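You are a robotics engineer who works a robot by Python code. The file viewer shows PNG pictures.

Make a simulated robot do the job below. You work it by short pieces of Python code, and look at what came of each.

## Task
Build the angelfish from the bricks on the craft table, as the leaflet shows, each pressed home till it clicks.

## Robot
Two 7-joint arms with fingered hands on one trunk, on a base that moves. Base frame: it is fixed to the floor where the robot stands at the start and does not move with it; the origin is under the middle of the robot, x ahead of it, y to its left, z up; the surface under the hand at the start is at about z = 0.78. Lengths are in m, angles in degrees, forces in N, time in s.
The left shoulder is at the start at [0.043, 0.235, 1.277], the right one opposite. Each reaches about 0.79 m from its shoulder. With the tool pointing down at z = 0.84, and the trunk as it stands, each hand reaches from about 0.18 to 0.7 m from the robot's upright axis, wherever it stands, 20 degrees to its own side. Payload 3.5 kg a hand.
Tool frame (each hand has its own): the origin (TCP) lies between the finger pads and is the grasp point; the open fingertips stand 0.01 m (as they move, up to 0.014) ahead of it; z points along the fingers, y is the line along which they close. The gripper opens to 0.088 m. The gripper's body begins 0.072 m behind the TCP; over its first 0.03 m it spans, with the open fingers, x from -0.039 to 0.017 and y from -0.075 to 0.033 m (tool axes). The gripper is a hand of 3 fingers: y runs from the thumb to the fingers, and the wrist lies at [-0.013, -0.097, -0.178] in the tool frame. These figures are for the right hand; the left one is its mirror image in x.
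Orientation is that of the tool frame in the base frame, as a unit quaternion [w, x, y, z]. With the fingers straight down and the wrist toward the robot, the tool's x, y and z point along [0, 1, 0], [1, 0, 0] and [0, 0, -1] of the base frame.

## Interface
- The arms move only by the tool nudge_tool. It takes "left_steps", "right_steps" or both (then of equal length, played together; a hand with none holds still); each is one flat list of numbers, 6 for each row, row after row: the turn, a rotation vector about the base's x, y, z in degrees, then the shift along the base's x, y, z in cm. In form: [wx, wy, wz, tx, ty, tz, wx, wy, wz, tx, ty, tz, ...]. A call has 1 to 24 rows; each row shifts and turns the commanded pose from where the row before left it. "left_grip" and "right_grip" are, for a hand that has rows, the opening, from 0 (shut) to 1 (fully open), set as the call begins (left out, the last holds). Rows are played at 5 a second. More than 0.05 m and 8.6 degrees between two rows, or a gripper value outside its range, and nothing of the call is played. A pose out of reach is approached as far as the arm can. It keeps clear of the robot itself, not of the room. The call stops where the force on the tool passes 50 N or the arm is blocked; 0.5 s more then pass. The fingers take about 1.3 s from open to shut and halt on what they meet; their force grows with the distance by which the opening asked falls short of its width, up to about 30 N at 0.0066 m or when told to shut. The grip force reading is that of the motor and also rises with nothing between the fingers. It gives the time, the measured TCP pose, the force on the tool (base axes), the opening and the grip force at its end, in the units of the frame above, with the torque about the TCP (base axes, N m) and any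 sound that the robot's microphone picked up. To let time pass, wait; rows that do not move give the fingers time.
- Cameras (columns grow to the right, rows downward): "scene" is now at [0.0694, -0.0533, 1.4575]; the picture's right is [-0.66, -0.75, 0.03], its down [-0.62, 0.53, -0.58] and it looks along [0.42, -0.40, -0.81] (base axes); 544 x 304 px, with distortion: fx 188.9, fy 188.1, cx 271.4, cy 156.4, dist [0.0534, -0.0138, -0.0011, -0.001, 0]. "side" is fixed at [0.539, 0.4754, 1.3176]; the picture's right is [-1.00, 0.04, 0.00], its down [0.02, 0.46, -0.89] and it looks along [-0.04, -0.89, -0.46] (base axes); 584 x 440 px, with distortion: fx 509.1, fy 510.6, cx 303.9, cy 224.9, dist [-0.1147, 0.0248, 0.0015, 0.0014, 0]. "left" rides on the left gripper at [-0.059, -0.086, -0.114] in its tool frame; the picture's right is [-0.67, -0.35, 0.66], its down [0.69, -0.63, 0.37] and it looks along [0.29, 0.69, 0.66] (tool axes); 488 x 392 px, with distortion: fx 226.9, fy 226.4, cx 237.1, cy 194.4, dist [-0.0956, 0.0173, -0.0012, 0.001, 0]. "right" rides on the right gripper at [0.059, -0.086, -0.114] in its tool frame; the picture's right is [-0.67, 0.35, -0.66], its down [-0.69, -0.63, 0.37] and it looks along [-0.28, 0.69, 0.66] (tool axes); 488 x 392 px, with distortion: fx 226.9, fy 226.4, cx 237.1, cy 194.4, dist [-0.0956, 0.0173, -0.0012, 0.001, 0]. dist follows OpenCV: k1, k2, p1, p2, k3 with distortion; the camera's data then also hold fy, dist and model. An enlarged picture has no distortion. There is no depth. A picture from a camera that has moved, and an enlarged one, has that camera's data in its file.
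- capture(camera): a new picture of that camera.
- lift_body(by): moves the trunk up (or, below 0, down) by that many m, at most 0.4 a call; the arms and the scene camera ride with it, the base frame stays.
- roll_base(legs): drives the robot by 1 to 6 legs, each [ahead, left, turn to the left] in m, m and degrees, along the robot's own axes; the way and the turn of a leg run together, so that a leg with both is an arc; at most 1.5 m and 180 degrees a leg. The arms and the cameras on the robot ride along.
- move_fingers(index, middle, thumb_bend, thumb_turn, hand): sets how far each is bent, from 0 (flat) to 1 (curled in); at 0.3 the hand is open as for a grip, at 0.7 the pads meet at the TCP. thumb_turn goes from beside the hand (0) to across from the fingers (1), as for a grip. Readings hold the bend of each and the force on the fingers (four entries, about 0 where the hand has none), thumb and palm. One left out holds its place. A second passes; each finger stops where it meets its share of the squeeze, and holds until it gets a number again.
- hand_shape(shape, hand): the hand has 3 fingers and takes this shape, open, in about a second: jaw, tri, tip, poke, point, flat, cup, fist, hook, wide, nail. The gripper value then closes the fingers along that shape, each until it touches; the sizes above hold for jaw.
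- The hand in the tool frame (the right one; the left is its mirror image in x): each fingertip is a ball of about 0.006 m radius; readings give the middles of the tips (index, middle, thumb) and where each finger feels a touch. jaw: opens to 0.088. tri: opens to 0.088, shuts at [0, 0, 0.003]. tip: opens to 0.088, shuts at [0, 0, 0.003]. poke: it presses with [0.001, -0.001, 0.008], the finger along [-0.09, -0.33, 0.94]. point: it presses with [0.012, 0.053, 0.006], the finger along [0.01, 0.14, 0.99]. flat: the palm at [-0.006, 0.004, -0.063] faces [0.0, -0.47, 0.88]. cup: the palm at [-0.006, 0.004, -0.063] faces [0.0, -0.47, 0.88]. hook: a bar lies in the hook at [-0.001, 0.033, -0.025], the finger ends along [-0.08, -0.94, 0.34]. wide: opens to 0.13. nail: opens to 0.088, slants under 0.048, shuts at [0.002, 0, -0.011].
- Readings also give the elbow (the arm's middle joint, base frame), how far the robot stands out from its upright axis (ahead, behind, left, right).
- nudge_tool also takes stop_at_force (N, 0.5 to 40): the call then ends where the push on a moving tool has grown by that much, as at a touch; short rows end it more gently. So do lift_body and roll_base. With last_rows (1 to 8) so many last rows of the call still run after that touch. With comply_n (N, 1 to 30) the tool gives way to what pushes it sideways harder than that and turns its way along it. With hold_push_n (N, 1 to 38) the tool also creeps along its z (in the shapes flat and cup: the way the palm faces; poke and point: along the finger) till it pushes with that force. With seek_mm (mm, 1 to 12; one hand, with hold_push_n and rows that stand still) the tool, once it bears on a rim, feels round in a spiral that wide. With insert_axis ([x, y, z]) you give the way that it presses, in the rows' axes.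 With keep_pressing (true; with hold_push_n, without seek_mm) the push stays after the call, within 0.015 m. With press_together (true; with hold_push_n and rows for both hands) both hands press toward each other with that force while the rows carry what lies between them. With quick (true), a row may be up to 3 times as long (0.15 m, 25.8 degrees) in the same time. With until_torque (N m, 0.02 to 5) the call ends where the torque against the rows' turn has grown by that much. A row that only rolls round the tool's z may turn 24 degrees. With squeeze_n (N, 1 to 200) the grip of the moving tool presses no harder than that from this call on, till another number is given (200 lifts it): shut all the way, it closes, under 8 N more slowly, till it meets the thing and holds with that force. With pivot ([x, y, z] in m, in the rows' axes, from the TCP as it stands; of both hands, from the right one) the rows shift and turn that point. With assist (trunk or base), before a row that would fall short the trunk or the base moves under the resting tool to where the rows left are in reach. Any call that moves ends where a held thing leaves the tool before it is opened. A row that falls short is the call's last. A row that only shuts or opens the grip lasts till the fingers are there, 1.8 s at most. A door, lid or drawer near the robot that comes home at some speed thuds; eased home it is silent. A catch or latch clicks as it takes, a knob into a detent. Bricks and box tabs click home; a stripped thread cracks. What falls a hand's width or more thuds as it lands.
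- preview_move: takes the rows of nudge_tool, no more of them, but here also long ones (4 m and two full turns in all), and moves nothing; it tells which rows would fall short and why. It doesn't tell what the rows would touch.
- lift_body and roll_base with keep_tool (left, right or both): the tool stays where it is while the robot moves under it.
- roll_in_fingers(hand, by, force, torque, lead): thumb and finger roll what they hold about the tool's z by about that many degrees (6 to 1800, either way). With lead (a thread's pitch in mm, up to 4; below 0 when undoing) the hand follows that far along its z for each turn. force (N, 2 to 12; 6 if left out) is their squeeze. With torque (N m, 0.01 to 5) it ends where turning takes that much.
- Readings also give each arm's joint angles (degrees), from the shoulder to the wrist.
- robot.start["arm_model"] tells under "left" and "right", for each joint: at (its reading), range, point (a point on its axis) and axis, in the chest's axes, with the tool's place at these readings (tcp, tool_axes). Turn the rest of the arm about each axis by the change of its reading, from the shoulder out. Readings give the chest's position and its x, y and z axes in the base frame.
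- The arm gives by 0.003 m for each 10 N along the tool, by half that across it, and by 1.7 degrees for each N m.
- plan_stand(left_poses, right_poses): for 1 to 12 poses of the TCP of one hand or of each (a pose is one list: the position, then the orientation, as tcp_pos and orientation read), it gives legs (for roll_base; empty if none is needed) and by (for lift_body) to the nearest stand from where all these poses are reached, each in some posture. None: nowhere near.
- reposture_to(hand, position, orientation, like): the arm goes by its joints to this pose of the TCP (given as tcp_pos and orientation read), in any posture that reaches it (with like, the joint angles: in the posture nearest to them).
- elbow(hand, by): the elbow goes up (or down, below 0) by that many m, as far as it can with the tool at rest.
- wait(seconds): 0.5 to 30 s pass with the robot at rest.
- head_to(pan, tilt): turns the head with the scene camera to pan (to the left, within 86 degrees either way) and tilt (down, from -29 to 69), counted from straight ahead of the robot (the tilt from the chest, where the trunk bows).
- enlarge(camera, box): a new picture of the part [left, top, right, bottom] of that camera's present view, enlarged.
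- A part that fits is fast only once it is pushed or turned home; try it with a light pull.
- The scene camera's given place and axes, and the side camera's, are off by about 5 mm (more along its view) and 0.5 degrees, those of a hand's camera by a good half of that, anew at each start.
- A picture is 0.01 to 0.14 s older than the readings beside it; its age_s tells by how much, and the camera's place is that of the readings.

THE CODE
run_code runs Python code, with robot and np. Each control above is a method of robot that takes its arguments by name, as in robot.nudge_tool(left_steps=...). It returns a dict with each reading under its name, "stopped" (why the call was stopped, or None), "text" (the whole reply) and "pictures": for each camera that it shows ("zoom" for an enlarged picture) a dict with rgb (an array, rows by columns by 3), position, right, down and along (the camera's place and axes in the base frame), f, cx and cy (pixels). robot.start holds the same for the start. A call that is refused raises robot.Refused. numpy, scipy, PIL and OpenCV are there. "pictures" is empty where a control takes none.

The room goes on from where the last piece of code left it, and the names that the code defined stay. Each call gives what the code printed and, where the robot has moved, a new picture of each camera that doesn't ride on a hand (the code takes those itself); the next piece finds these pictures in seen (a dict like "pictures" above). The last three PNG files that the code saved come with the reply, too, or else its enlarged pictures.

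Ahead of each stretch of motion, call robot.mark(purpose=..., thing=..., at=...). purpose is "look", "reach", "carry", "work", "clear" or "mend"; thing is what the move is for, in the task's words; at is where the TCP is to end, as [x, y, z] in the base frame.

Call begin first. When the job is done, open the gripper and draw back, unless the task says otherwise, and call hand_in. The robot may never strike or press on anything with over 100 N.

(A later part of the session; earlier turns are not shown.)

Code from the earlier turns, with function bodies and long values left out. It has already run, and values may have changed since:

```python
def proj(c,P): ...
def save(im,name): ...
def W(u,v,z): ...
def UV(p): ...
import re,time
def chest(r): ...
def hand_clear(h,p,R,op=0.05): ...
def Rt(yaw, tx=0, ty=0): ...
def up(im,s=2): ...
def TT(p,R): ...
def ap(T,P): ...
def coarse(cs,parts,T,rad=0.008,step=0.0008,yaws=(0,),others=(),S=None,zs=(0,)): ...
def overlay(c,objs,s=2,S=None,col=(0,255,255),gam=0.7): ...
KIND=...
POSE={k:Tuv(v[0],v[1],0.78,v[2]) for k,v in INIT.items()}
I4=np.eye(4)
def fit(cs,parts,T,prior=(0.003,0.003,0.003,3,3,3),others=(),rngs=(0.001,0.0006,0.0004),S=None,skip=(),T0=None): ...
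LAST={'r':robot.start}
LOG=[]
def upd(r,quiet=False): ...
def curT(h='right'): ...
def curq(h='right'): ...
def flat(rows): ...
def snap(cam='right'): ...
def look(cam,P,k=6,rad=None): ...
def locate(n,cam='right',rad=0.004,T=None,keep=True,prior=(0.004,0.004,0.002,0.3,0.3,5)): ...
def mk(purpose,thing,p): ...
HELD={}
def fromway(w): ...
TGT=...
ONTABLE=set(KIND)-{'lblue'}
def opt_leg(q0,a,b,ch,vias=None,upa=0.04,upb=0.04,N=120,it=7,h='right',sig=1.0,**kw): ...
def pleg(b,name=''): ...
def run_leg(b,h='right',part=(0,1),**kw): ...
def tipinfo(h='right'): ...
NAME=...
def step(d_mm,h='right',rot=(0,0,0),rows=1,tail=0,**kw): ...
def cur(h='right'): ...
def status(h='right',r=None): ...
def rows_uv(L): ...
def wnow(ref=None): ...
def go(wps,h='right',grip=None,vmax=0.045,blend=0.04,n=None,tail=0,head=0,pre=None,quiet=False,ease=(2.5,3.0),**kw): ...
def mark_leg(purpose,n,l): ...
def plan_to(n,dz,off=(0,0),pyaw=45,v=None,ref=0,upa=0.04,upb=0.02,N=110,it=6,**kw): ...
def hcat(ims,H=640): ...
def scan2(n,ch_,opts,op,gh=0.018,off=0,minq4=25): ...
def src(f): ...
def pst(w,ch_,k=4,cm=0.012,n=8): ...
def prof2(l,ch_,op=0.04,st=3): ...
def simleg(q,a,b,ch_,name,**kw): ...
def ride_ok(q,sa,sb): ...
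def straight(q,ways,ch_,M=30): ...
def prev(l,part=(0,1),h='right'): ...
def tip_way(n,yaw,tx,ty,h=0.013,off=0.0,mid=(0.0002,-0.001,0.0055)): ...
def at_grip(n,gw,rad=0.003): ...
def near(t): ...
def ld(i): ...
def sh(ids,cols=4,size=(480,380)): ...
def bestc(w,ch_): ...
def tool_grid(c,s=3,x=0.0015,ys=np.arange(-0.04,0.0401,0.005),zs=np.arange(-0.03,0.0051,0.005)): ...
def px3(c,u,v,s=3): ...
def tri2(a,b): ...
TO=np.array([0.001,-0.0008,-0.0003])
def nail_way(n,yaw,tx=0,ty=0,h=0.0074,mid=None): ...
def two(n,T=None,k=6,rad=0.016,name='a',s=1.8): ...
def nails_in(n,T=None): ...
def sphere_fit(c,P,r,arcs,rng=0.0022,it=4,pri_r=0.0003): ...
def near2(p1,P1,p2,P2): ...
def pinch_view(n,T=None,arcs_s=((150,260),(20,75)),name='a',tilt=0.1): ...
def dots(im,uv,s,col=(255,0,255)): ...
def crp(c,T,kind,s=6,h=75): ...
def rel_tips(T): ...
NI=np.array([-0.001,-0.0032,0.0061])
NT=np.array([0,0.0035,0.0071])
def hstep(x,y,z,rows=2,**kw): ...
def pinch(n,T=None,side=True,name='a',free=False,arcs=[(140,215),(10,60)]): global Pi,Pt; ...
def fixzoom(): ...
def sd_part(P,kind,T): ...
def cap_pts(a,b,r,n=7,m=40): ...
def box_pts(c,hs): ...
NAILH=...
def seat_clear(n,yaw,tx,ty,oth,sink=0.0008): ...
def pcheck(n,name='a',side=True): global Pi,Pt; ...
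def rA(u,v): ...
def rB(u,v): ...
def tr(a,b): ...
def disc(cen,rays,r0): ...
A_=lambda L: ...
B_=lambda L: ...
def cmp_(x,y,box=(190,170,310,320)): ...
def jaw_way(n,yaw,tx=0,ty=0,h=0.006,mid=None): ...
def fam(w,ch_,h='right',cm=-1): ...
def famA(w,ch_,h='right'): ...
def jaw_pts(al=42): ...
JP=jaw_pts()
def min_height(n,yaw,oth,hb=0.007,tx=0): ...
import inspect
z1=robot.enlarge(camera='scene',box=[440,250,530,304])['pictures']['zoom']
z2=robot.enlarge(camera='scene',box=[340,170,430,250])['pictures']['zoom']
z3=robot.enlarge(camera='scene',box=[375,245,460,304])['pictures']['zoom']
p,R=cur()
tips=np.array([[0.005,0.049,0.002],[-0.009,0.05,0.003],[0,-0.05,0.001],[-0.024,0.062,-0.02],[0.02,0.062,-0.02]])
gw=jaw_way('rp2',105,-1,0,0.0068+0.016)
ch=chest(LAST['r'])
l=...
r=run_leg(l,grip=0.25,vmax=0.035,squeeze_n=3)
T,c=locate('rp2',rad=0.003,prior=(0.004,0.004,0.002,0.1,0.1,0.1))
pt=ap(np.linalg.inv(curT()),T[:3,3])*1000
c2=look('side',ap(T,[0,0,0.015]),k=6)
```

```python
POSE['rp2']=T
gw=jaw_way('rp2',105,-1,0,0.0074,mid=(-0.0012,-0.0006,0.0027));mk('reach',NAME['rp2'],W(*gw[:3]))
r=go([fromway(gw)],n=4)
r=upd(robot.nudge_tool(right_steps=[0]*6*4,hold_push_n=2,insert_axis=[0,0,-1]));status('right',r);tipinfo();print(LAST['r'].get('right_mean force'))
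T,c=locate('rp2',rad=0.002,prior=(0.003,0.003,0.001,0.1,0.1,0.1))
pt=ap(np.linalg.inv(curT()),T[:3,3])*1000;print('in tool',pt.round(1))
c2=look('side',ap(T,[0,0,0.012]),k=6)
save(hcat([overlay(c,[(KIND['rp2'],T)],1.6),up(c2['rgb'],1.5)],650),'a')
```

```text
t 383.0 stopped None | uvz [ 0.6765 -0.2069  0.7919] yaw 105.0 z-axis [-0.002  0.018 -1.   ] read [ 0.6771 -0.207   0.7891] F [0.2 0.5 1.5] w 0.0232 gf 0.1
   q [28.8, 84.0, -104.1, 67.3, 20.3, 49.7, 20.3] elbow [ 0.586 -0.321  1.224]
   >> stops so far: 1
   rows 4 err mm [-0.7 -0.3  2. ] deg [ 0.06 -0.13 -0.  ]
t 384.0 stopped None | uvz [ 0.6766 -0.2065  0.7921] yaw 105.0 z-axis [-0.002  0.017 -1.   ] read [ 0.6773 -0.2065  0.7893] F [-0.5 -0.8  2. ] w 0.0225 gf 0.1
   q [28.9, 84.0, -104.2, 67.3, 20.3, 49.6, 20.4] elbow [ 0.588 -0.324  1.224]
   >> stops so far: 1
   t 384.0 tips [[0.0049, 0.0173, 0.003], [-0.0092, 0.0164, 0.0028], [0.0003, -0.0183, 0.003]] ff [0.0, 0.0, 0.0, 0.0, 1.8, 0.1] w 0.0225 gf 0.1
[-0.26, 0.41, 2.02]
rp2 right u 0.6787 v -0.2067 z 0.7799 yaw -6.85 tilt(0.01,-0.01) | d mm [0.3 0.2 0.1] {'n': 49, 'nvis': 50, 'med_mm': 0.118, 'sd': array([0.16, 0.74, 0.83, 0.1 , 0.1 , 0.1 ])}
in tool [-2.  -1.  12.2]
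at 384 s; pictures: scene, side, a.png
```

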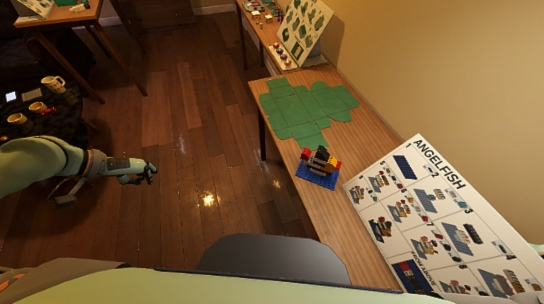

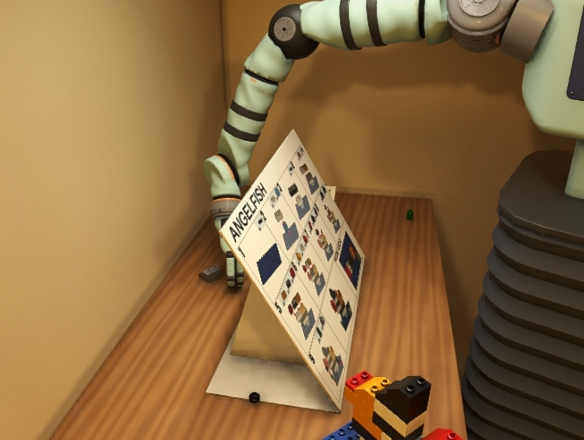

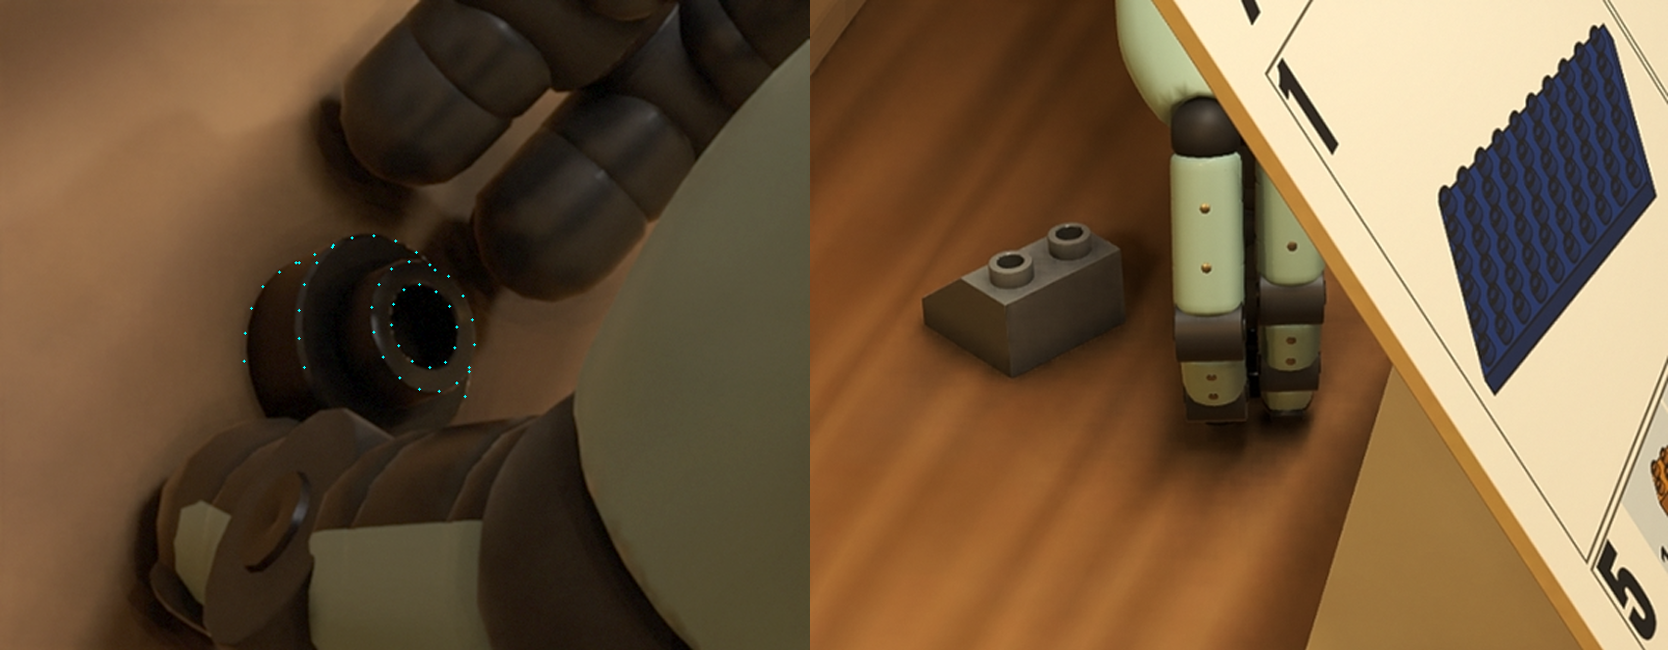

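```python
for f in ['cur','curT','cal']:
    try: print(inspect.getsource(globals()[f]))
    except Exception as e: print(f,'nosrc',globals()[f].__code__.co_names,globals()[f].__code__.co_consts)
print(LAST['r']['text'])
c0=snap('right');print(UV(np.array(c0['position'])),UV(ap(curT(),[0.059,-0.086,-0.114])),UV(c['position']))
Tt=curT();Ti=np.linalg.inv(Tt);t=np.array(LAST['r']['right_fingertips'])
Pi,ri,ui,mi=sphere_fit(c,ap(Tt,t[0]+TO),0.0057,[(50,205)]);Pm,rm,um,mm_=sphere_fit(c,ap(Tt,t[1]+TO),0.0057,[(50,205)])
print((ap(Ti,Pi)*1000).round(1),ri,(ap(Ti,Pm)*1000).round(1),rm)
save(dots(dots(overlay(c,[(KIND['rp2'],T)],1.8).copy(),ui,1.8),um,1.8),'a')
```

```text
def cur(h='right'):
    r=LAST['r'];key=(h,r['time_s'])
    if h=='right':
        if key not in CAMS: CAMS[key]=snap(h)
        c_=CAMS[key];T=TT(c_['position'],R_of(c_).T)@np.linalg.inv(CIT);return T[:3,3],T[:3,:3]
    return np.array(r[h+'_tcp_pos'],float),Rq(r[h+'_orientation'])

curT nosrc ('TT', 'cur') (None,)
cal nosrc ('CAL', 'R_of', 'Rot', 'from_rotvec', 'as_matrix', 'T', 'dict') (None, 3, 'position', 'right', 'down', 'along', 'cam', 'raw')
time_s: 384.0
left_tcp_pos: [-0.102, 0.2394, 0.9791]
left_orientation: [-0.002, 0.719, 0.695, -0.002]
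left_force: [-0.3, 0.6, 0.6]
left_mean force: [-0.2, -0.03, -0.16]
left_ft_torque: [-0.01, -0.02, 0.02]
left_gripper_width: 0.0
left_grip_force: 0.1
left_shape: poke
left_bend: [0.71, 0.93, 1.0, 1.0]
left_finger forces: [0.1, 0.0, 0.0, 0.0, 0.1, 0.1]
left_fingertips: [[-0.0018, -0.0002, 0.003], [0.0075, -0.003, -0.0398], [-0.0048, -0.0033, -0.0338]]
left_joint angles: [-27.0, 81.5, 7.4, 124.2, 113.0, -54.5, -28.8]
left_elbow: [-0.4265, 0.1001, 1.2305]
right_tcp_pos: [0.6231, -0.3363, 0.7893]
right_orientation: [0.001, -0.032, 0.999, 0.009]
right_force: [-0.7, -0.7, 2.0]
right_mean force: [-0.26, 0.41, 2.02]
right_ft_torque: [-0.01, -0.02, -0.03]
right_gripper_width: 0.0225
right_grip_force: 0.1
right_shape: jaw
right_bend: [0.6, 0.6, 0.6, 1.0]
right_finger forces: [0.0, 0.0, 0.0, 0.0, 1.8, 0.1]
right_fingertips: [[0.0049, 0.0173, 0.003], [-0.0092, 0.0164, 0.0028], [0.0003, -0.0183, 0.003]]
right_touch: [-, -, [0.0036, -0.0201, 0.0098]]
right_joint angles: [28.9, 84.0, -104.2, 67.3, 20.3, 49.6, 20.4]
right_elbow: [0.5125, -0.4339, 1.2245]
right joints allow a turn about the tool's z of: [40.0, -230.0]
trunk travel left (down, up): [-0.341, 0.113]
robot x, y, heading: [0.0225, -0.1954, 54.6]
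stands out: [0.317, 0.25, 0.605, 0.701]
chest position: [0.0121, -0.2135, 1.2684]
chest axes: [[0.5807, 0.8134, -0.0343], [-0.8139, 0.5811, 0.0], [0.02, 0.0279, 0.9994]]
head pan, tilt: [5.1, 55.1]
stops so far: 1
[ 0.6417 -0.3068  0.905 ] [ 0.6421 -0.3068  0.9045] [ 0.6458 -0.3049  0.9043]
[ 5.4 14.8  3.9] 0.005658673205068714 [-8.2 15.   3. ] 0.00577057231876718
at 384 s; pictures: a.png
```

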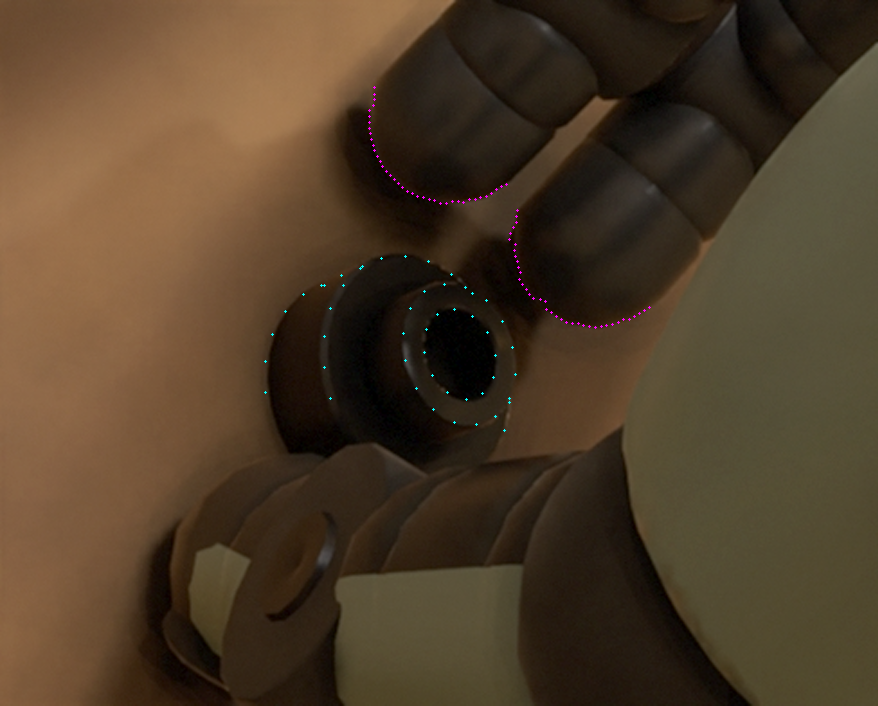

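```python
mk('reach',NAME['rp2'],cur()[0])
r=upd(robot.nudge_tool(right_steps=[0]*6*3,right_grip=0,squeeze_n=4,hold_push_n=3,insert_axis=[0,0,-1]));status('right',r);tipinfo();print(LAST['r'].get('right_mean force'),LAST['r']['right_touch'])
T,c=locate('rp2',T=T,rad=0.003,prior=(0.003,0.003,0.0005,2,2,0.1))
pt=ap(np.linalg.inv(curT()),T[:3,3])*1000;print('in tool',pt.round(1))
c2=look('side',ap(T,[0,0,0.012]),k=6)
save(hcat([overlay(c,[(KIND['rp2'],T)],1.6),up(c2['rgb'],1.5)],650),'a')
```

```text
t 385.7 stopped None | uvz [ 0.6766 -0.2066  0.7921] yaw 105.0 z-axis [-0.001  0.018 -1.   ] read [ 0.6772 -0.2067  0.7894] F [ 0.1 -0.4  3.7] w 0.0072 gf 4.0
   q [28.9, 83.9, -104.1, 67.1, 20.2, 49.8, 20.4] elbow [ 0.584 -0.322  1.219]
   >> stops so far: 1
   t 385.7 tips [[0.0055, 0.0068, 0.0036], [-0.0104, 0.0119, 0.0032], [0.0003, -0.0109, 0.0035]] ff [2.1, 2.8, 0.1, 0.0, 5.0, 0.0] w 0.0072 gf 4.0
[-0.41, -0.19, 2.52] [[0.0022, 0.0046, 0.0039], [-0.0083, 0.0073, 0.0042], [-0.0005, -0.0087, 0.0057]]
rp2 right u 0.6810 v -0.2064 z 0.7799 yaw -6.85 tilt(0.51,-0.39) | d mm [2.2 0.3 0. ] {'n': 15, 'nvis': 16, 'med_mm': 0.088, 'sd': array([0.31, 0.54, 0.49, 1.74, 1.51, 0.1 ])}
in tool [-4.2 -1.2 12.2]
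at 386 s; pictures: scene, side, a.png
```

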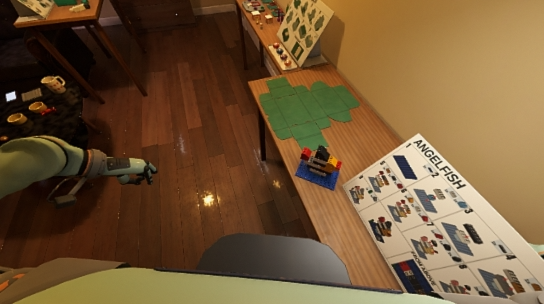

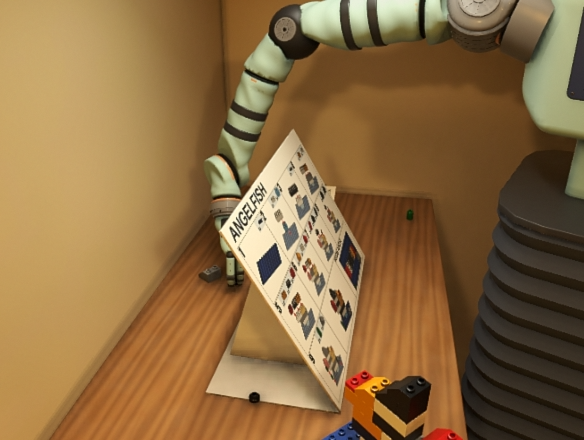

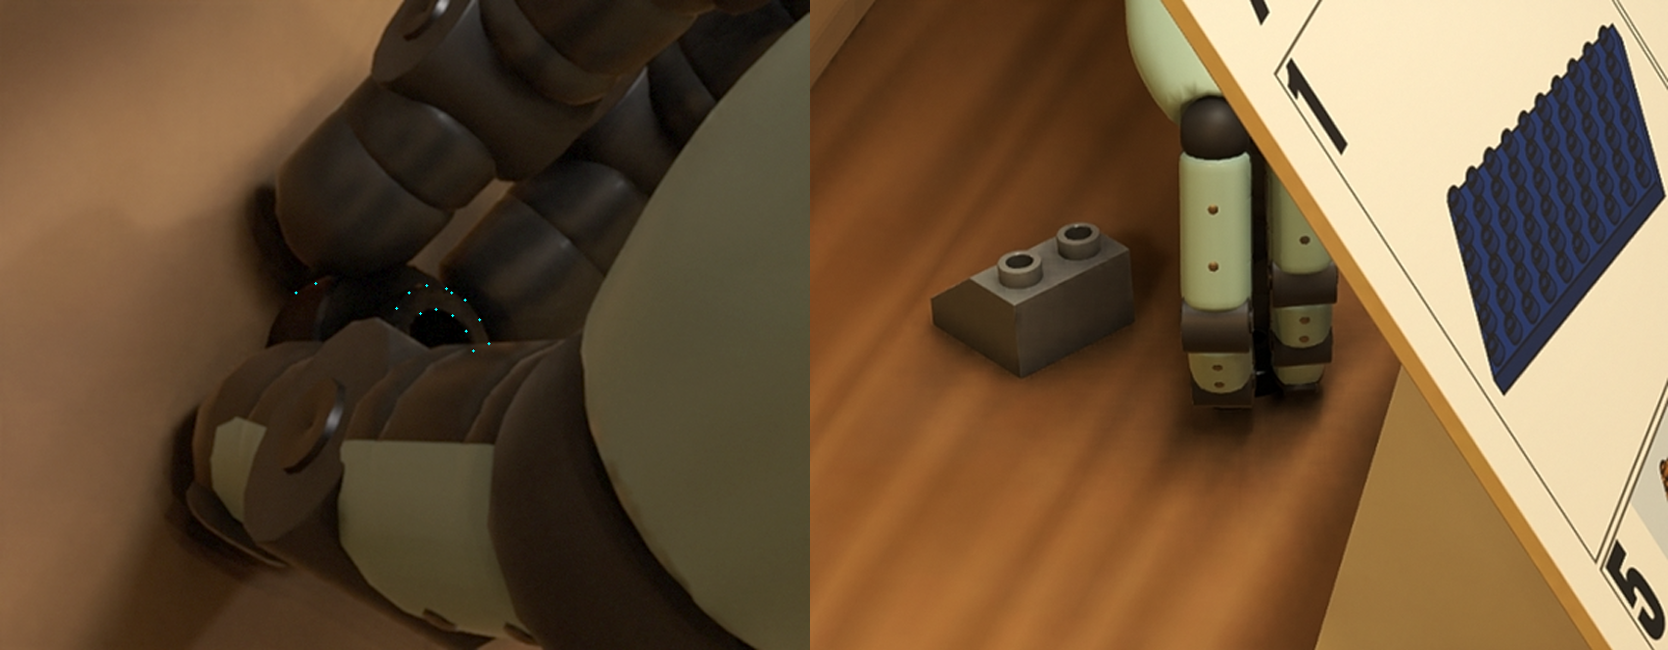

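```python
def tl():
    d=LAST['r'];print('t',d['time_s'],'tips',(np.array(d['right_fingertips'])*1000).round(1).tolist(),'ff',[d['right_finger forces'][i] for i in (0,1,4)],'w',d['right_gripper_width'],'gf',d['right_grip_force'],'bend',d['right_bend'],'Fz',d['right_force'][2]);print('     touch',d.get('right_touch'),'|',d['stopped'])
r=upd(robot.nudge_tool(right_steps=[0]*6,right_grip=0,squeeze_n=1.5));tl()
r=upd(robot.wait(seconds=0.7));tl()
T2,c=locate('rp2',T=T,rad=0.002,prior=(0.003,0.003,0.0005,2,2,0.1))
print('in tool',(ap(np.linalg.inv(curT()),T2[:3,3])*1000).round(1))
save(overlay(c,[(KIND['rp2'],T2)],1.6),'a')
```

```text
t 386.4 tips [[5.0, 7.3, 4.2], [-9.1, 10.9, 4.0], [0.4, -11.6, 2.5]] ff [1.5, 2.6, 5.2] w 0.0072 gf 1.8 bend [0.68, 0.65, 0.66, 1.0] Fz 3.2
     touch [[0.0021, 0.006, 0.0037], [-0.0071, 0.0073, 0.0039], [0.0003, -0.0094, 0.0068]] | None
t 387.1 tips [[5.0, 7.3, 4.2], [-8.9, 11.1, 2.8], [0.4, -11.6, 2.3]] ff [1.5, 2.1, 4.8] w 0.0082 gf 1.0 bend [0.68, 0.65, 0.65, 1.0] Fz 3.8
     touch [[0.0017, 0.0048, 0.0043], [-0.0071, 0.0071, 0.0043], [-0.0004, -0.0096, 0.0056]] | None
rp2 right u 0.6811 v -0.2063 z 0.7799 yaw -6.84 tilt(0.82,-0.25) | d mm [ 0.2  0.2 -0. ] {'n': 12, 'nvis': 13, 'med_mm': 0.118, 'sd': array([0.39, 0.56, 0.49, 1.94, 1.81, 0.1 ])}
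in tool [-4.4 -1.1 12.1]
at 387 s; pictures: scene, side, a.png
```

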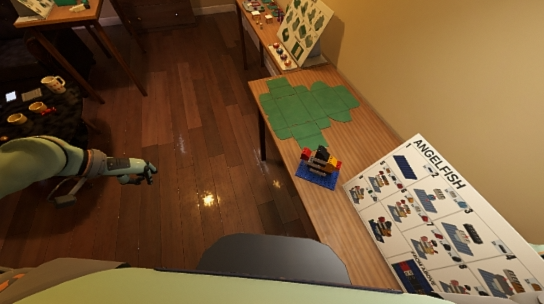

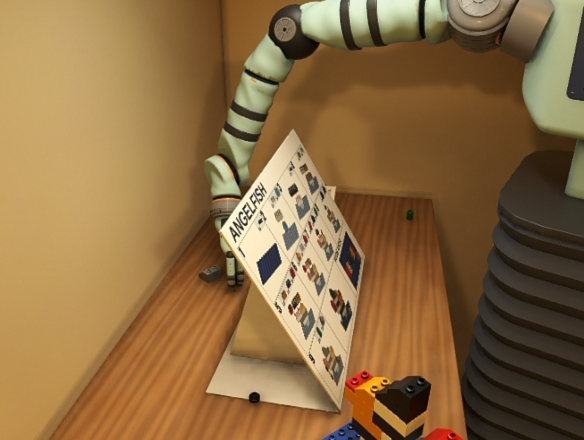

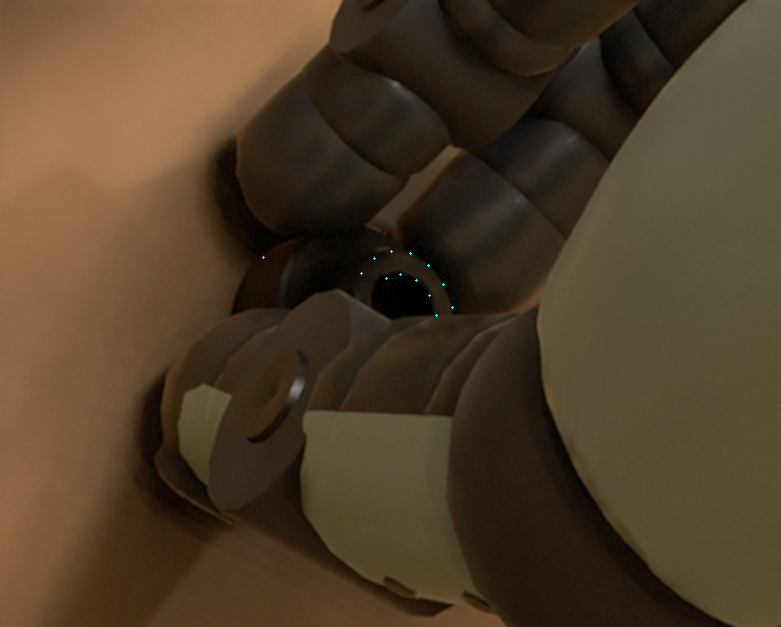

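```python
POSE['rp2']=T2
mk('mend',NAME['rp2'],cur()[0])
Rv=Rt(wnow()[3]);d=UV(Rv[:,0]*-4.2)
r=upd(robot.nudge_tool(right_steps=flat(np.reshape(rows_uv([(0,0,1.5),(0,0,0.5),(d[0]/2,d[1]/2,0),(d[0]/2,d[1]/2,-1.0)]),(-1,6))),right_grip=0.21,squeeze_n=4));status('right',r);tl()
T,c=locate('rp2',rad=0.003,prior=(0.003,0.003,0.0005,0.1,0.1,0.1))
print('in tool',(ap(np.linalg.inv(curT()),T[:3,3])*1000).round(1))
save(overlay(c,[(KIND['rp2'],T)],1.6),'a')
```

```text
t 388.2 stopped None | uvz [ 0.6817 -0.2055  0.7928] yaw 105.0 z-axis [-0.002  0.017 -1.   ] read [ 0.6806 -0.2068  0.7914] F [-0.8  0.4  1.7] w 0.0159 gf 0.0
   q [29.1, 83.5, -104.3, 65.8, 19.5, 50.6, 21.0] elbow [ 0.583 -0.319  1.22 ]
   >> stops so far: 1
t 388.2 tips [[5.2, 15.2, 3.6], [-9.3, 15.5, 2.5], [1.4, -16.2, 3.4]] ff [0.0, 0.1, 2.0] w 0.0159 gf 0.0 bend [0.61, 0.61, 0.63, 1.0] Fz 1.7
     touch [None, None, [0.0047, -0.0187, 0.0093]] | None
rp2 right u 0.6835 v -0.2055 z 0.7798 yaw -8.84 tilt(0.82,-0.25) | d mm [ 2.4  0.8 -0. ] {'n': 44, 'nvis': 45, 'med_mm': 0.103, 'sd': array([0.12, 0.44, 0.48, 0.1 , 0.1 , 0.1 ])}
in tool [-1.7 -0.6 12.9]
at 388 s; pictures: scene, side, a.png
```

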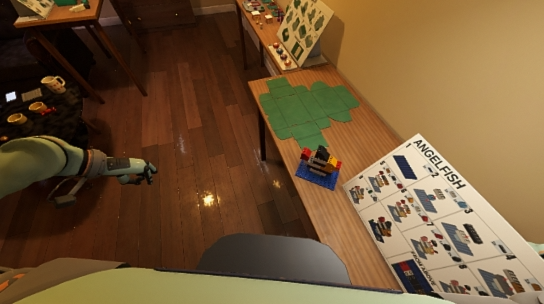

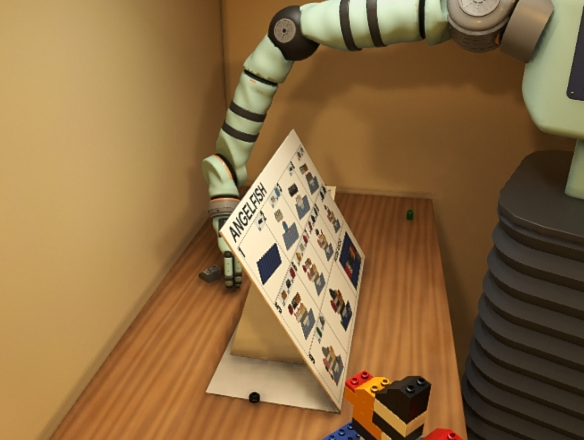

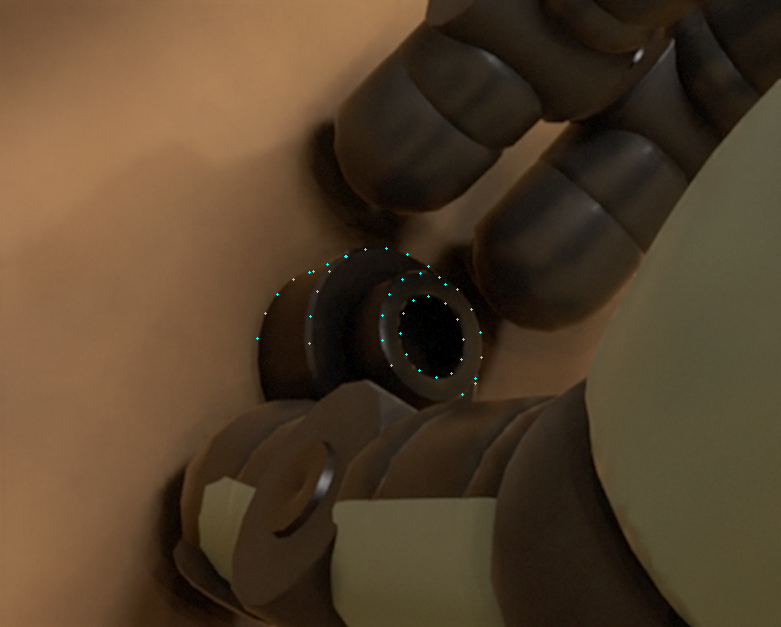

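```python
POSE['rp2']=T
mk('reach',NAME['rp2'],cur()[0])
r=upd(robot.nudge_tool(right_steps=[0]*6*3,right_grip=0.12,squeeze_n=4,hold_push_n=3,insert_axis=[0,0,-1]));status('right',r);tl()
T2,c=locate('rp2',T=T,rad=0.003,prior=(0.003,0.003,0.0003,2,2,0.1))
print('in tool',(ap(np.linalg.inv(curT()),T2[:3,3])*1000).round(1))
c2=look('side',ap(T,[0,0,0.012]),k=6)
save(hcat([overlay(c,[(KIND['rp2'],T2)],1.6),up(c2['rgb'],1.5)],650),'a')
```

```text
t 389.4 stopped None | uvz [ 0.6811 -0.2059  0.7913] yaw 105.0 z-axis [-0.001  0.018 -1.   ] read [ 0.6819 -0.2053  0.7895] F [-0.3 -0.2  3.5] w 0.0127 gf 4.1
   q [29.1, 83.2, -104.3, 65.4, 19.5, 50.7, 21.1] elbow [ 0.586 -0.319  1.217]
   >> stops so far: 1
t 389.4 tips [[5.5, 10.2, 3.3], [-8.8, 13.0, 2.4], [0.9, -10.0, 1.9]] ff [0.8, 1.3, 4.8] w 0.0127 gf 4.1 bend [0.67, 0.64, 0.65, 1.0] Fz 3.5
     touch [[0.0014, 0.007, 0.0025], [-0.0066, 0.0084, 0.0035], [0.0018, -0.0101, 0.0076]] | None
rp2 right u 0.6851 v -0.2039 z 0.7798 yaw -10.84 tilt(1.11,-0.47) | d mm [ 1.5  1.6 -0. ] {'n': 17, 'nvis': 19, 'med_mm': 0.105, 'sd': array([0.23, 0.43, 0.3 , 1.9 , 1.38, 0.1 ])}
in tool [-4.3  0.7 11.5]
at 389 s; pictures: scene, side, a.png
```

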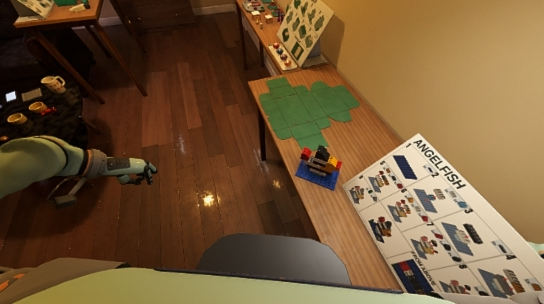

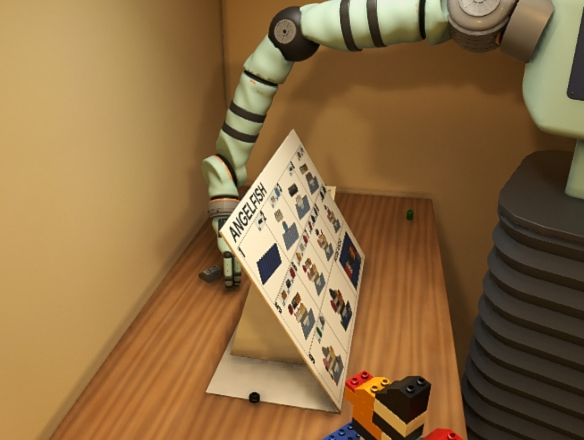

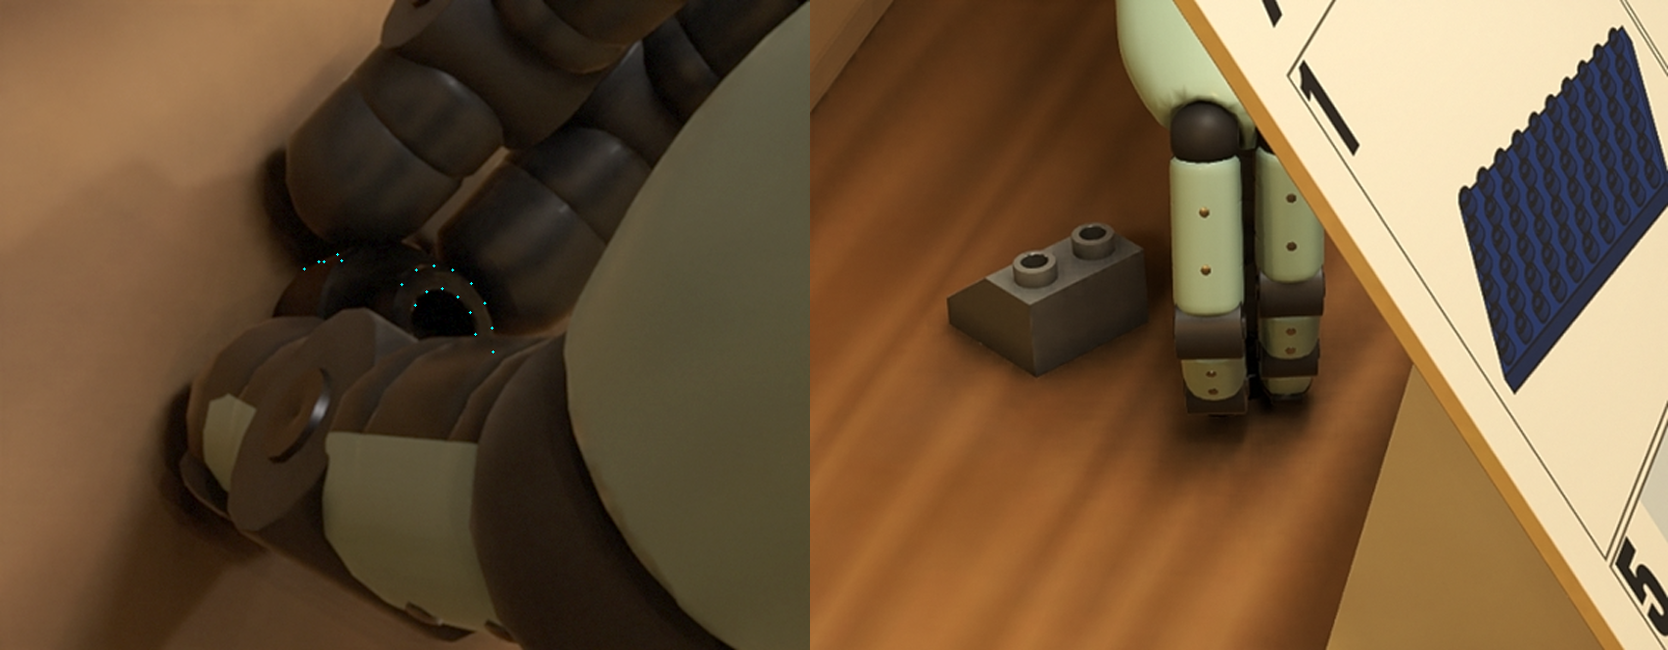

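```python
n='rp2';TGT['rp1'],TGT['rp2']=(6,3,6),(6,2,6)
Tl=TT(T2[:3,3],POSE[n][:3,:3]);Tl[:3,:3]=np.eye(3);POSE[n]=Tl;HELD[n]=np.linalg.inv(curT())@Tl;H0=HELD[n].copy()
JP0={k:v.copy() for k,v in JP.items()}
cen={k:(v.min(0)+v.max(0))/2 for k,v in JP0.items()}
print({k:(v[np.argmin(v[:,1]) if k!='thumb' else np.argmax(v[:,1])]*1000).round(1) for k,v in JP0.items()})
old={'index':(7.25,10.3),'middle':(-7.35,10.3),'thumb':(2.15,-13.1)};new={'index':(9.4,9.2),'middle':(-5.1,12.0),'thumb':(4.6,-12.4)}
JP={k:v+np.r_[np.array(new[k])-old[k],0]/1000 for k,v in JP0.items()}
for yaw in range(0,100,6): print(yaw,min_height('rp2',yaw,[],hb=0.007))
print()
for yaw in range(190,270,6): print(yaw,min_height('rp2',yaw,[],hb=0.007))
```

```text
{'index': array([7.2, 4.6, 0.1]), 'middle': array([-7.4,  4.6,  0.1]), 'thumb': array([ 2.6, -6.8, -0.4])}
0 [4.0, 0.0, 13.0]
6 [4.0, 0.0, 12.8]
12 [4.0, 0.0, 9.5]
18 [4.0, 0.0, 8.8]
24 [4.8, 0.0, 7.8]
30 [7.0, 0.0, 6.2]
36 [8.2, 1.0, 4.5]
42 [9.2, 4.0, 2.5]
48 [10.2, 4.0, 0.0]
54 [11.0, 4.0, 0.0]
60 [11.8, 4.0, 0.0]
66 [12.2, 4.0, 0.0]
72 [12.8, 4.0, 0.0]
78 [13.0, 4.0, 0.0]
84 [13.2, 4.0, 0.0]
90 [13.2, 5.8, 0.0]
96 [13.2, 7.8, 0.0]

190 [0.0, 11.8, 0.0]
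196 [0.0, 8.5, 0.0]
202 [0.0, 7.2, 0.0]
208 [0.0, 6.5, 0.0]
214 [0.0, 5.0, 1.8]
220 [0.0, 3.0, 4.2]
226 [0.0, 0.0, 4.2]
232 [0.0, 0.0, 4.2]
238 [0.0, 0.0, 4.2]
244 [0.0, 0.0, 4.2]
250 [0.0, 0.0, 4.2]
256 [0.0, 0.0, 4.2]
262 [0.0, 0.0, 5.5]
268 [0.0, 0.0, 7.5]
at 389 s; pictures: none, as the robot has not moved
```

```python
def mh(n,oth,yaws,hb=0.007):
    out=[]
    for yaw in yaws:
        m=min_height(n,yaw,oth,hb=hb);out.append((max(m),yaw,m))
    out.sort();return out[:5]
ys=list(range(-40,320,4))
print('row2 first',mh('rp2',[],ys))
print('row3 first',mh('rp1',[],ys))
print('row3 first normal',mh('rp1',[],range(-40,130,4)))
print('row2 first normal',mh('rp2',[],range(-40,160,4)))
print('row2 second',mh('rp2',['rp1'],ys))
print('row3 second',mh('rp1',['rp2'],ys))
```

```text
row2 first [(4.2, 216, [0.0, 4.2, 1.8]), (4.2, 220, [0.0, 3.0, 4.2]), (4.2, 224, [0.0, 1.0, 4.2]), (4.2, 228, [0.0, 0.0, 4.2]), (4.2, 232, [0.0, 0.0, 4.2])]
row3 first [(3.5, 272, [0.0, 2.5, 3.5]), (4.0, 228, [0.0, 4.0, 0.0]), (4.0, 232, [0.0, 4.0, 0.0]), (4.0, 236, [0.0, 4.0, 0.0]), (4.0, 240, [0.0, 4.0, 0.0])]
row3 first normal [(7.2, 44, [7.2, 0.0, 5.2]), (7.8, 40, [6.2, 0.0, 7.8]), (7.8, 48, [7.8, 0.0, 4.5]), (8.5, 36, [5.0, 0.0, 8.5]), (8.5, 52, [8.5, 0.0, 4.2])]
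row2 first normal [(6.8, 28, [5.2, 0.0, 6.8]), (7.5, 32, [7.5, 0.0, 5.8]), (7.8, 24, [4.8, 0.0, 7.8]), (8.0, 20, [4.0, 0.0, 8.0]), (8.2, 36, [8.2, 1.0, 4.5])]
row2 second [(6.5, 208, [0.0, 6.5, 6.5]), (7.0, 204, [0.0, 7.0, 4.0]), (7.8, 200, [0.0, 7.8, 3.5]), (7.8, 212, [0.0, 5.2, 7.8]), (8.2, 36, [8.2, 7.2, 4.5])]
row3 second [(5.8, 284, [0.0, 5.5, 5.8]), (7.2, 280, [0.0, 7.2, 5.5]), (7.5, 288, [0.0, 4.0, 7.5]), (7.8, 276, [0.0, 7.8, 4.5]), (8.2, 216, [6.2, 8.2, 0.0])]
at 389 s; pictures: none, as the robot has not moved
```

```python
ch=chest(LAST['r'])
l=plan_to('rp2',0.014,pyaw=232,v=[[0.72,-0.15,0.85,92,-2,-4],[0.76,-0.03,0.92,90,-2,-10],[0.70,0.11,0.98,115,0,-5],[0.53,0.17,0.985,180,0,0]],ref=105,upa=0.02,upb=0.02,N=140,it=8,sig=0.6)
prof2(l,ch,0.02)
```

```text
back  cost 1.18 arm/hand/self/joint/err/viol/len [ 30  28 210  25   1   0  98] qend [  89   33 -122   60  -60   95    5]
0 [  0.68  -0.21   0.79 104.96  -1.    -0.19] [  29   83 -104   64   19   51   21] 30 42 326 43
3 [  0.69  -0.19   0.83 104.58  -0.99  -1.16] [  35   89 -105   71   17   48   26] 47 41 330 42
6 [  0.7   -0.15   0.86 104.37  -0.92  -3.22] [  43   92 -107   76   13   42   34] 41 58 330 40
9 [  0.7   -0.1    0.89 106.17  -0.67  -5.79] [  53   94 -109   81    5   35   44] 45 49 327 38
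12 [  0.7   -0.04   0.92 110.82  -0.57  -6.63] [  65   91 -113   81   -6   34   56] 47 38 321 34
15 [  0.69   0.03   0.95 118.36  -0.69  -5.69] [  74   84 -117   75  -15   42   63] 43 43 309 30
18 [  0.66   0.09   0.97 130.86  -0.8   -4.25] [  79   74 -117   65  -23   56   59] 44 29 294 30
21 [  0.63   0.12   0.98 144.44  -0.78  -3.4 ] [  82   67 -117   58  -29   68   51] 56 32 281 30
24 [  0.6    0.14   0.99 158.2   -0.7   -2.87] [  84   61 -118   55  -34   78   42] 77 35 271 29
27 [  0.57   0.15   0.99 171.8   -0.62  -2.48] [  86   56 -118   54  -40   86   34] 95 46 261 29
30 [  0.53   0.15   0.99 184.95  -0.57  -2.11] [  88   52 -119   54  -45   92   26] 99 52 251 28
33 [  0.5    0.15   0.99 197.37  -0.58  -1.7 ] [  90   48 -120   56  -49   95   19] 109 54 242 27
36 [  0.47   0.15   0.98 208.79  -0.66  -1.24] [  91   45 -121   59  -53   97   14] 124 64 233 26
39 [  0.45   0.15   0.97 219.03  -0.77  -0.75] [  92   41 -122   61  -56   97   10] 141 82 225 25
42 [  0.42   0.14   0.96 227.92  -0.91  -0.29] [  92   37 -122   63  -58   97    7] 158 102 217 25
45 [  0.41   0.14   0.93 232.43  -0.98  -0.05] [  89   33 -122   60  -60   95    5] 153 104 210 25
at 389 s; pictures: none, as the robot has not moved
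```

```python
mark_leg('carry','rp2',l)
r=step([0,0,17],rows=3);tl();ONTABLE.discard('rp2')
def ihp(n,T=None,side=True,name='a',pr=(0.0015,0.0015,0.0015,6,6,0.1)):
    Tt=curT();T=Tt@HELD[n] if T is None else T
    c=look('right',ap(T,[0,0,0.008]),rad=0.017)
    T1,s=coarse([c],[(KIND[n],I4)],T,rad=0.002,step=0.0004)
    T1,info=fit([c],[(KIND[n],I4)],T1,prior=pr,rngs=(0.001,0.0006,0.0004,0.0003))
    Hn=np.linalg.inv(Tt)@T1;print('held',(Hn[:3,3]*1000).round(2),'stud',(ap(Hn,[0,0,0.0106])*1000).round(2),'axis',Hn[:3,2].round(3),info['n'],info['nvis'],info['med_mm'])
    ims=[overlay(c,[(KIND[n],T1)],1.6),up((255*(c['rgb']/255.)**0.5).astype(np.uint8),1.6)]
    if side: c2=look('side',ap(T,[0,0,0.008]),k=6);p=np.array(proj(c2,ap(T,[0,0,0.006]))).ravel();x0=int(max(0,p[0]-110));y0=int(max(0,p[1]-130));ims.append(up((255*(c2['rgb'][y0:y0+220,x0:x0+220]/255.)**0.6).astype(np.uint8),3))
    if name: save(hcat(ims,620),name)
    return T1,c
print('ref stud',(ap(H0,[0,0,0.0106])*1000).round(2))
T1,c=ihp('rp2')
```

```text
t 390.6 stopped stopped in row 3 (right hand): the held thing left the tool; the commanded pose is now the measured one | uvz [ 0.6838 -0.2069  0.8029] yaw 105.0 z-axis [-0.003  0.016 -1.   ] read [ 0.6828 -0.2056  0.8035] F [0.8 0.5 0. ] w 0.0111 gf 0.1
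   q [30.1, 85.9, -104.3, 68.5, 18.7, 49.9, 21.9] elbow [ 0.587 -0.324  1.236]
   >> stops so far: 1 | stopped in row 3 (right hand): the held thing left the tool; the commanded pose is now the measured one
t 390.6 tips [[5.2, 11.4, 2.7], [-8.5, 10.5, 2.0], [0.8, -11.0, 2.0]] ff [0.1, 0.0, 0.1] w 0.0111 gf 0.1 bend [0.66, 0.66, 0.65, 1.0] Fz 0.0
     touch [[0.0014, 0.007, 0.0025], [-0.0066, 0.0084, 0.0035], [0.0018, -0.0101, 0.0076]] | stopped in row 3 (right hand): the held thing left the tool; the commanded pose is now the measured one
ref stud [-4.37  0.87  0.85]
held [-5.43  2.32 11.41] stud [-5.43  2.64  0.81] axis [ 0.     0.031 -1.   ] 8 17 0.047
at 391 s; pictures: scene, side
```

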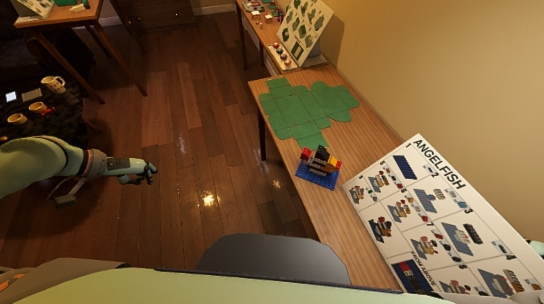

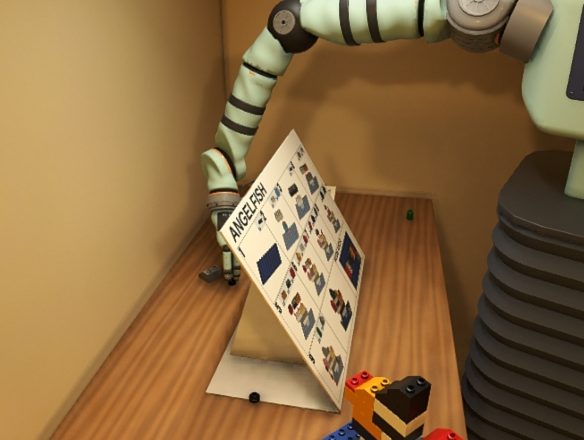

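```python
ONTABLE.add('rp2')
T,c=locate('rp2',rad=0.004,prior=(0.003,0.003,0.0005,0.1,0.1,0.1))
print('in tool',(ap(np.linalg.inv(curT()),T[:3,3])*1000).round(1))
c2=look('side',ap(T,[0,0,0.012]),k=6)
save(hcat([overlay(c,[(KIND['rp2'],T)],1.6),up(c2['rgb'],1.5)],650),'b')
```

```text
rp2 right u 0.6873 v -0.2065 z 0.7798 yaw 9.40 tilt(0.00,-0.00) | d mm [ 2.2 -2.6  0. ] {'n': 15, 'nvis': 16, 'med_mm': 0.042, 'sd': array([0.24, 0.48, 0.5 , 0.1 , 0.1 , 0.1 ])}
in tool [-3.5 -1.  23.1]
at 391 s; pictures: b.png
```

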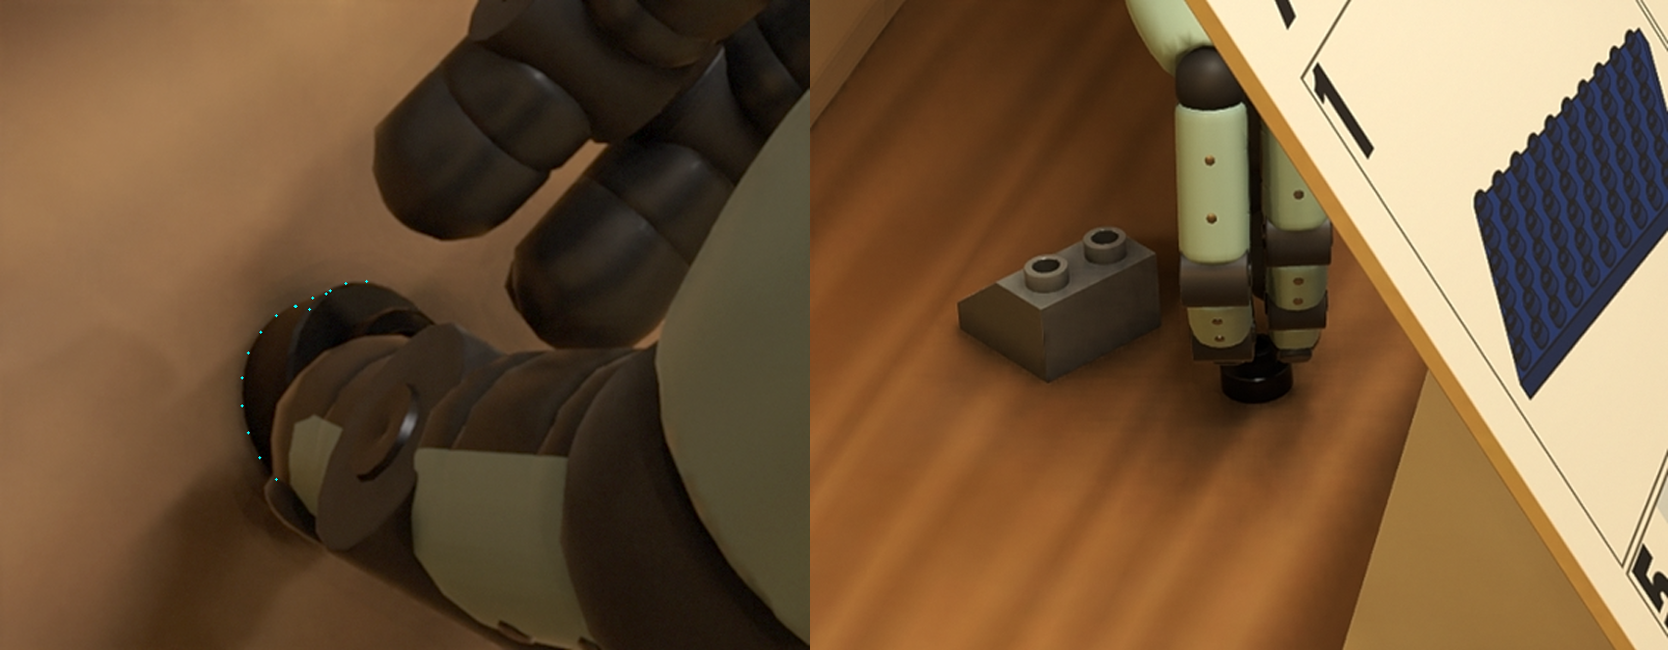

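```python
POSE['rp2']=T
print(type(LOG),len(LOG),type(LOG[-1]))
def row(d):
    return '%.1f %s z%.4f w%.4f gf%.1f ff%s tips%s touch%s'%(d['time_s'],d.get('right_shape'),d['right_tcp_pos'][2],d['right_gripper_width'],d['right_grip_force'],[d['right_finger forces'][i] for i in (0,1,4)],(np.array(d['right_fingertips'])*1000).round(1).tolist(),re.findall(r'right_touch: (.*)',d['text']))
for d in LOG:
    try:
        if 366<d['time_s']<379: print(row(d))
    except Exception as e: pass
print(NI,NT,{k:((v.min(0)*1000).round(1),(v.max(0)*1000).round(1)) for k,v in NAILH.items()})
```

```text
<class 'list'> 195 <class 'dict'>
370.2 nail z0.8606 w0.0061 gf0.1 ff[0.0, 0.1, 0.1] tips[[2.5, 9.7, -10.3], [-7.1, -3.0, -40.9], [1.5, -10.4, -12.3]] touch[]
372.1 nail z0.7904 w0.0061 gf0.0 ff[0.1, 0.1, 0.1] tips[[2.5, 9.7, -10.3], [-7.1, -3.0, -40.9], [1.5, -10.4, -12.3]] touch[]
372.8 nail z0.7831 w0.0061 gf0.1 ff[0.2, 0.1, 0.2] tips[[2.5, 9.7, -10.3], [-7.1, -3.0, -40.9], [1.5, -10.4, -12.3]] touch[]
373.7 nail z0.7835 w0.0052 gf6.3 ff[5.3, 0.0, 5.2] tips[[3.0, 8.8, -10.9], [-6.9, -3.3, -42.0], [2.0, -8.9, -11.2]] touch['[[0.0018, 0.0052, -0.0063], -, [0.002, -0.0043, -0.0062]]']
374.6 nail z0.7884 w0.0037 gf5.5 ff[5.0, 0.0, 5.2] tips[[3.0, 8.8, -10.9], [-7.4, -3.2, -48.3], [1.8, -8.9, -10.9]] touch['[[0.0021, 0.0048, -0.0049], -, [0.0019, -0.0037, -0.0058]]']
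376.6 nail z0.7884 w0.0037 gf5.8 ff[5.0, 0.1, 5.3] tips[[3.0, 8.8, -10.9], [-6.5, -1.7, -49.1], [1.8, -8.9, -10.9]] touch['[[0.0018, 0.006, -0.0053], -, [0.0015, -0.0039, -0.005]]']
378.4 nail z0.8974 w0.0001 gf6.0 ff[0.1, 0.0, 0.0] tips[[2.7, 4.9, -10.0], [-6.5, -1.7, -49.1], [2.2, -5.4, -12.1]] touch[]
[-0.001  -0.0032  0.0061] [0.     0.0035 0.0071] {'index': (array([ -4.5,   0.7, -34.2]), array([12.9, 39.9, -3.5])), 'thumb': (array([ -6.9, -41.6, -48.3]), array([12.6, -3.8, -3.7])), 'middle': (array([-17.,  -8., -54.]), array([ -1.1,  39. , -20.1]))}
at 391 s; pictures: none, as the robot has not moved
```

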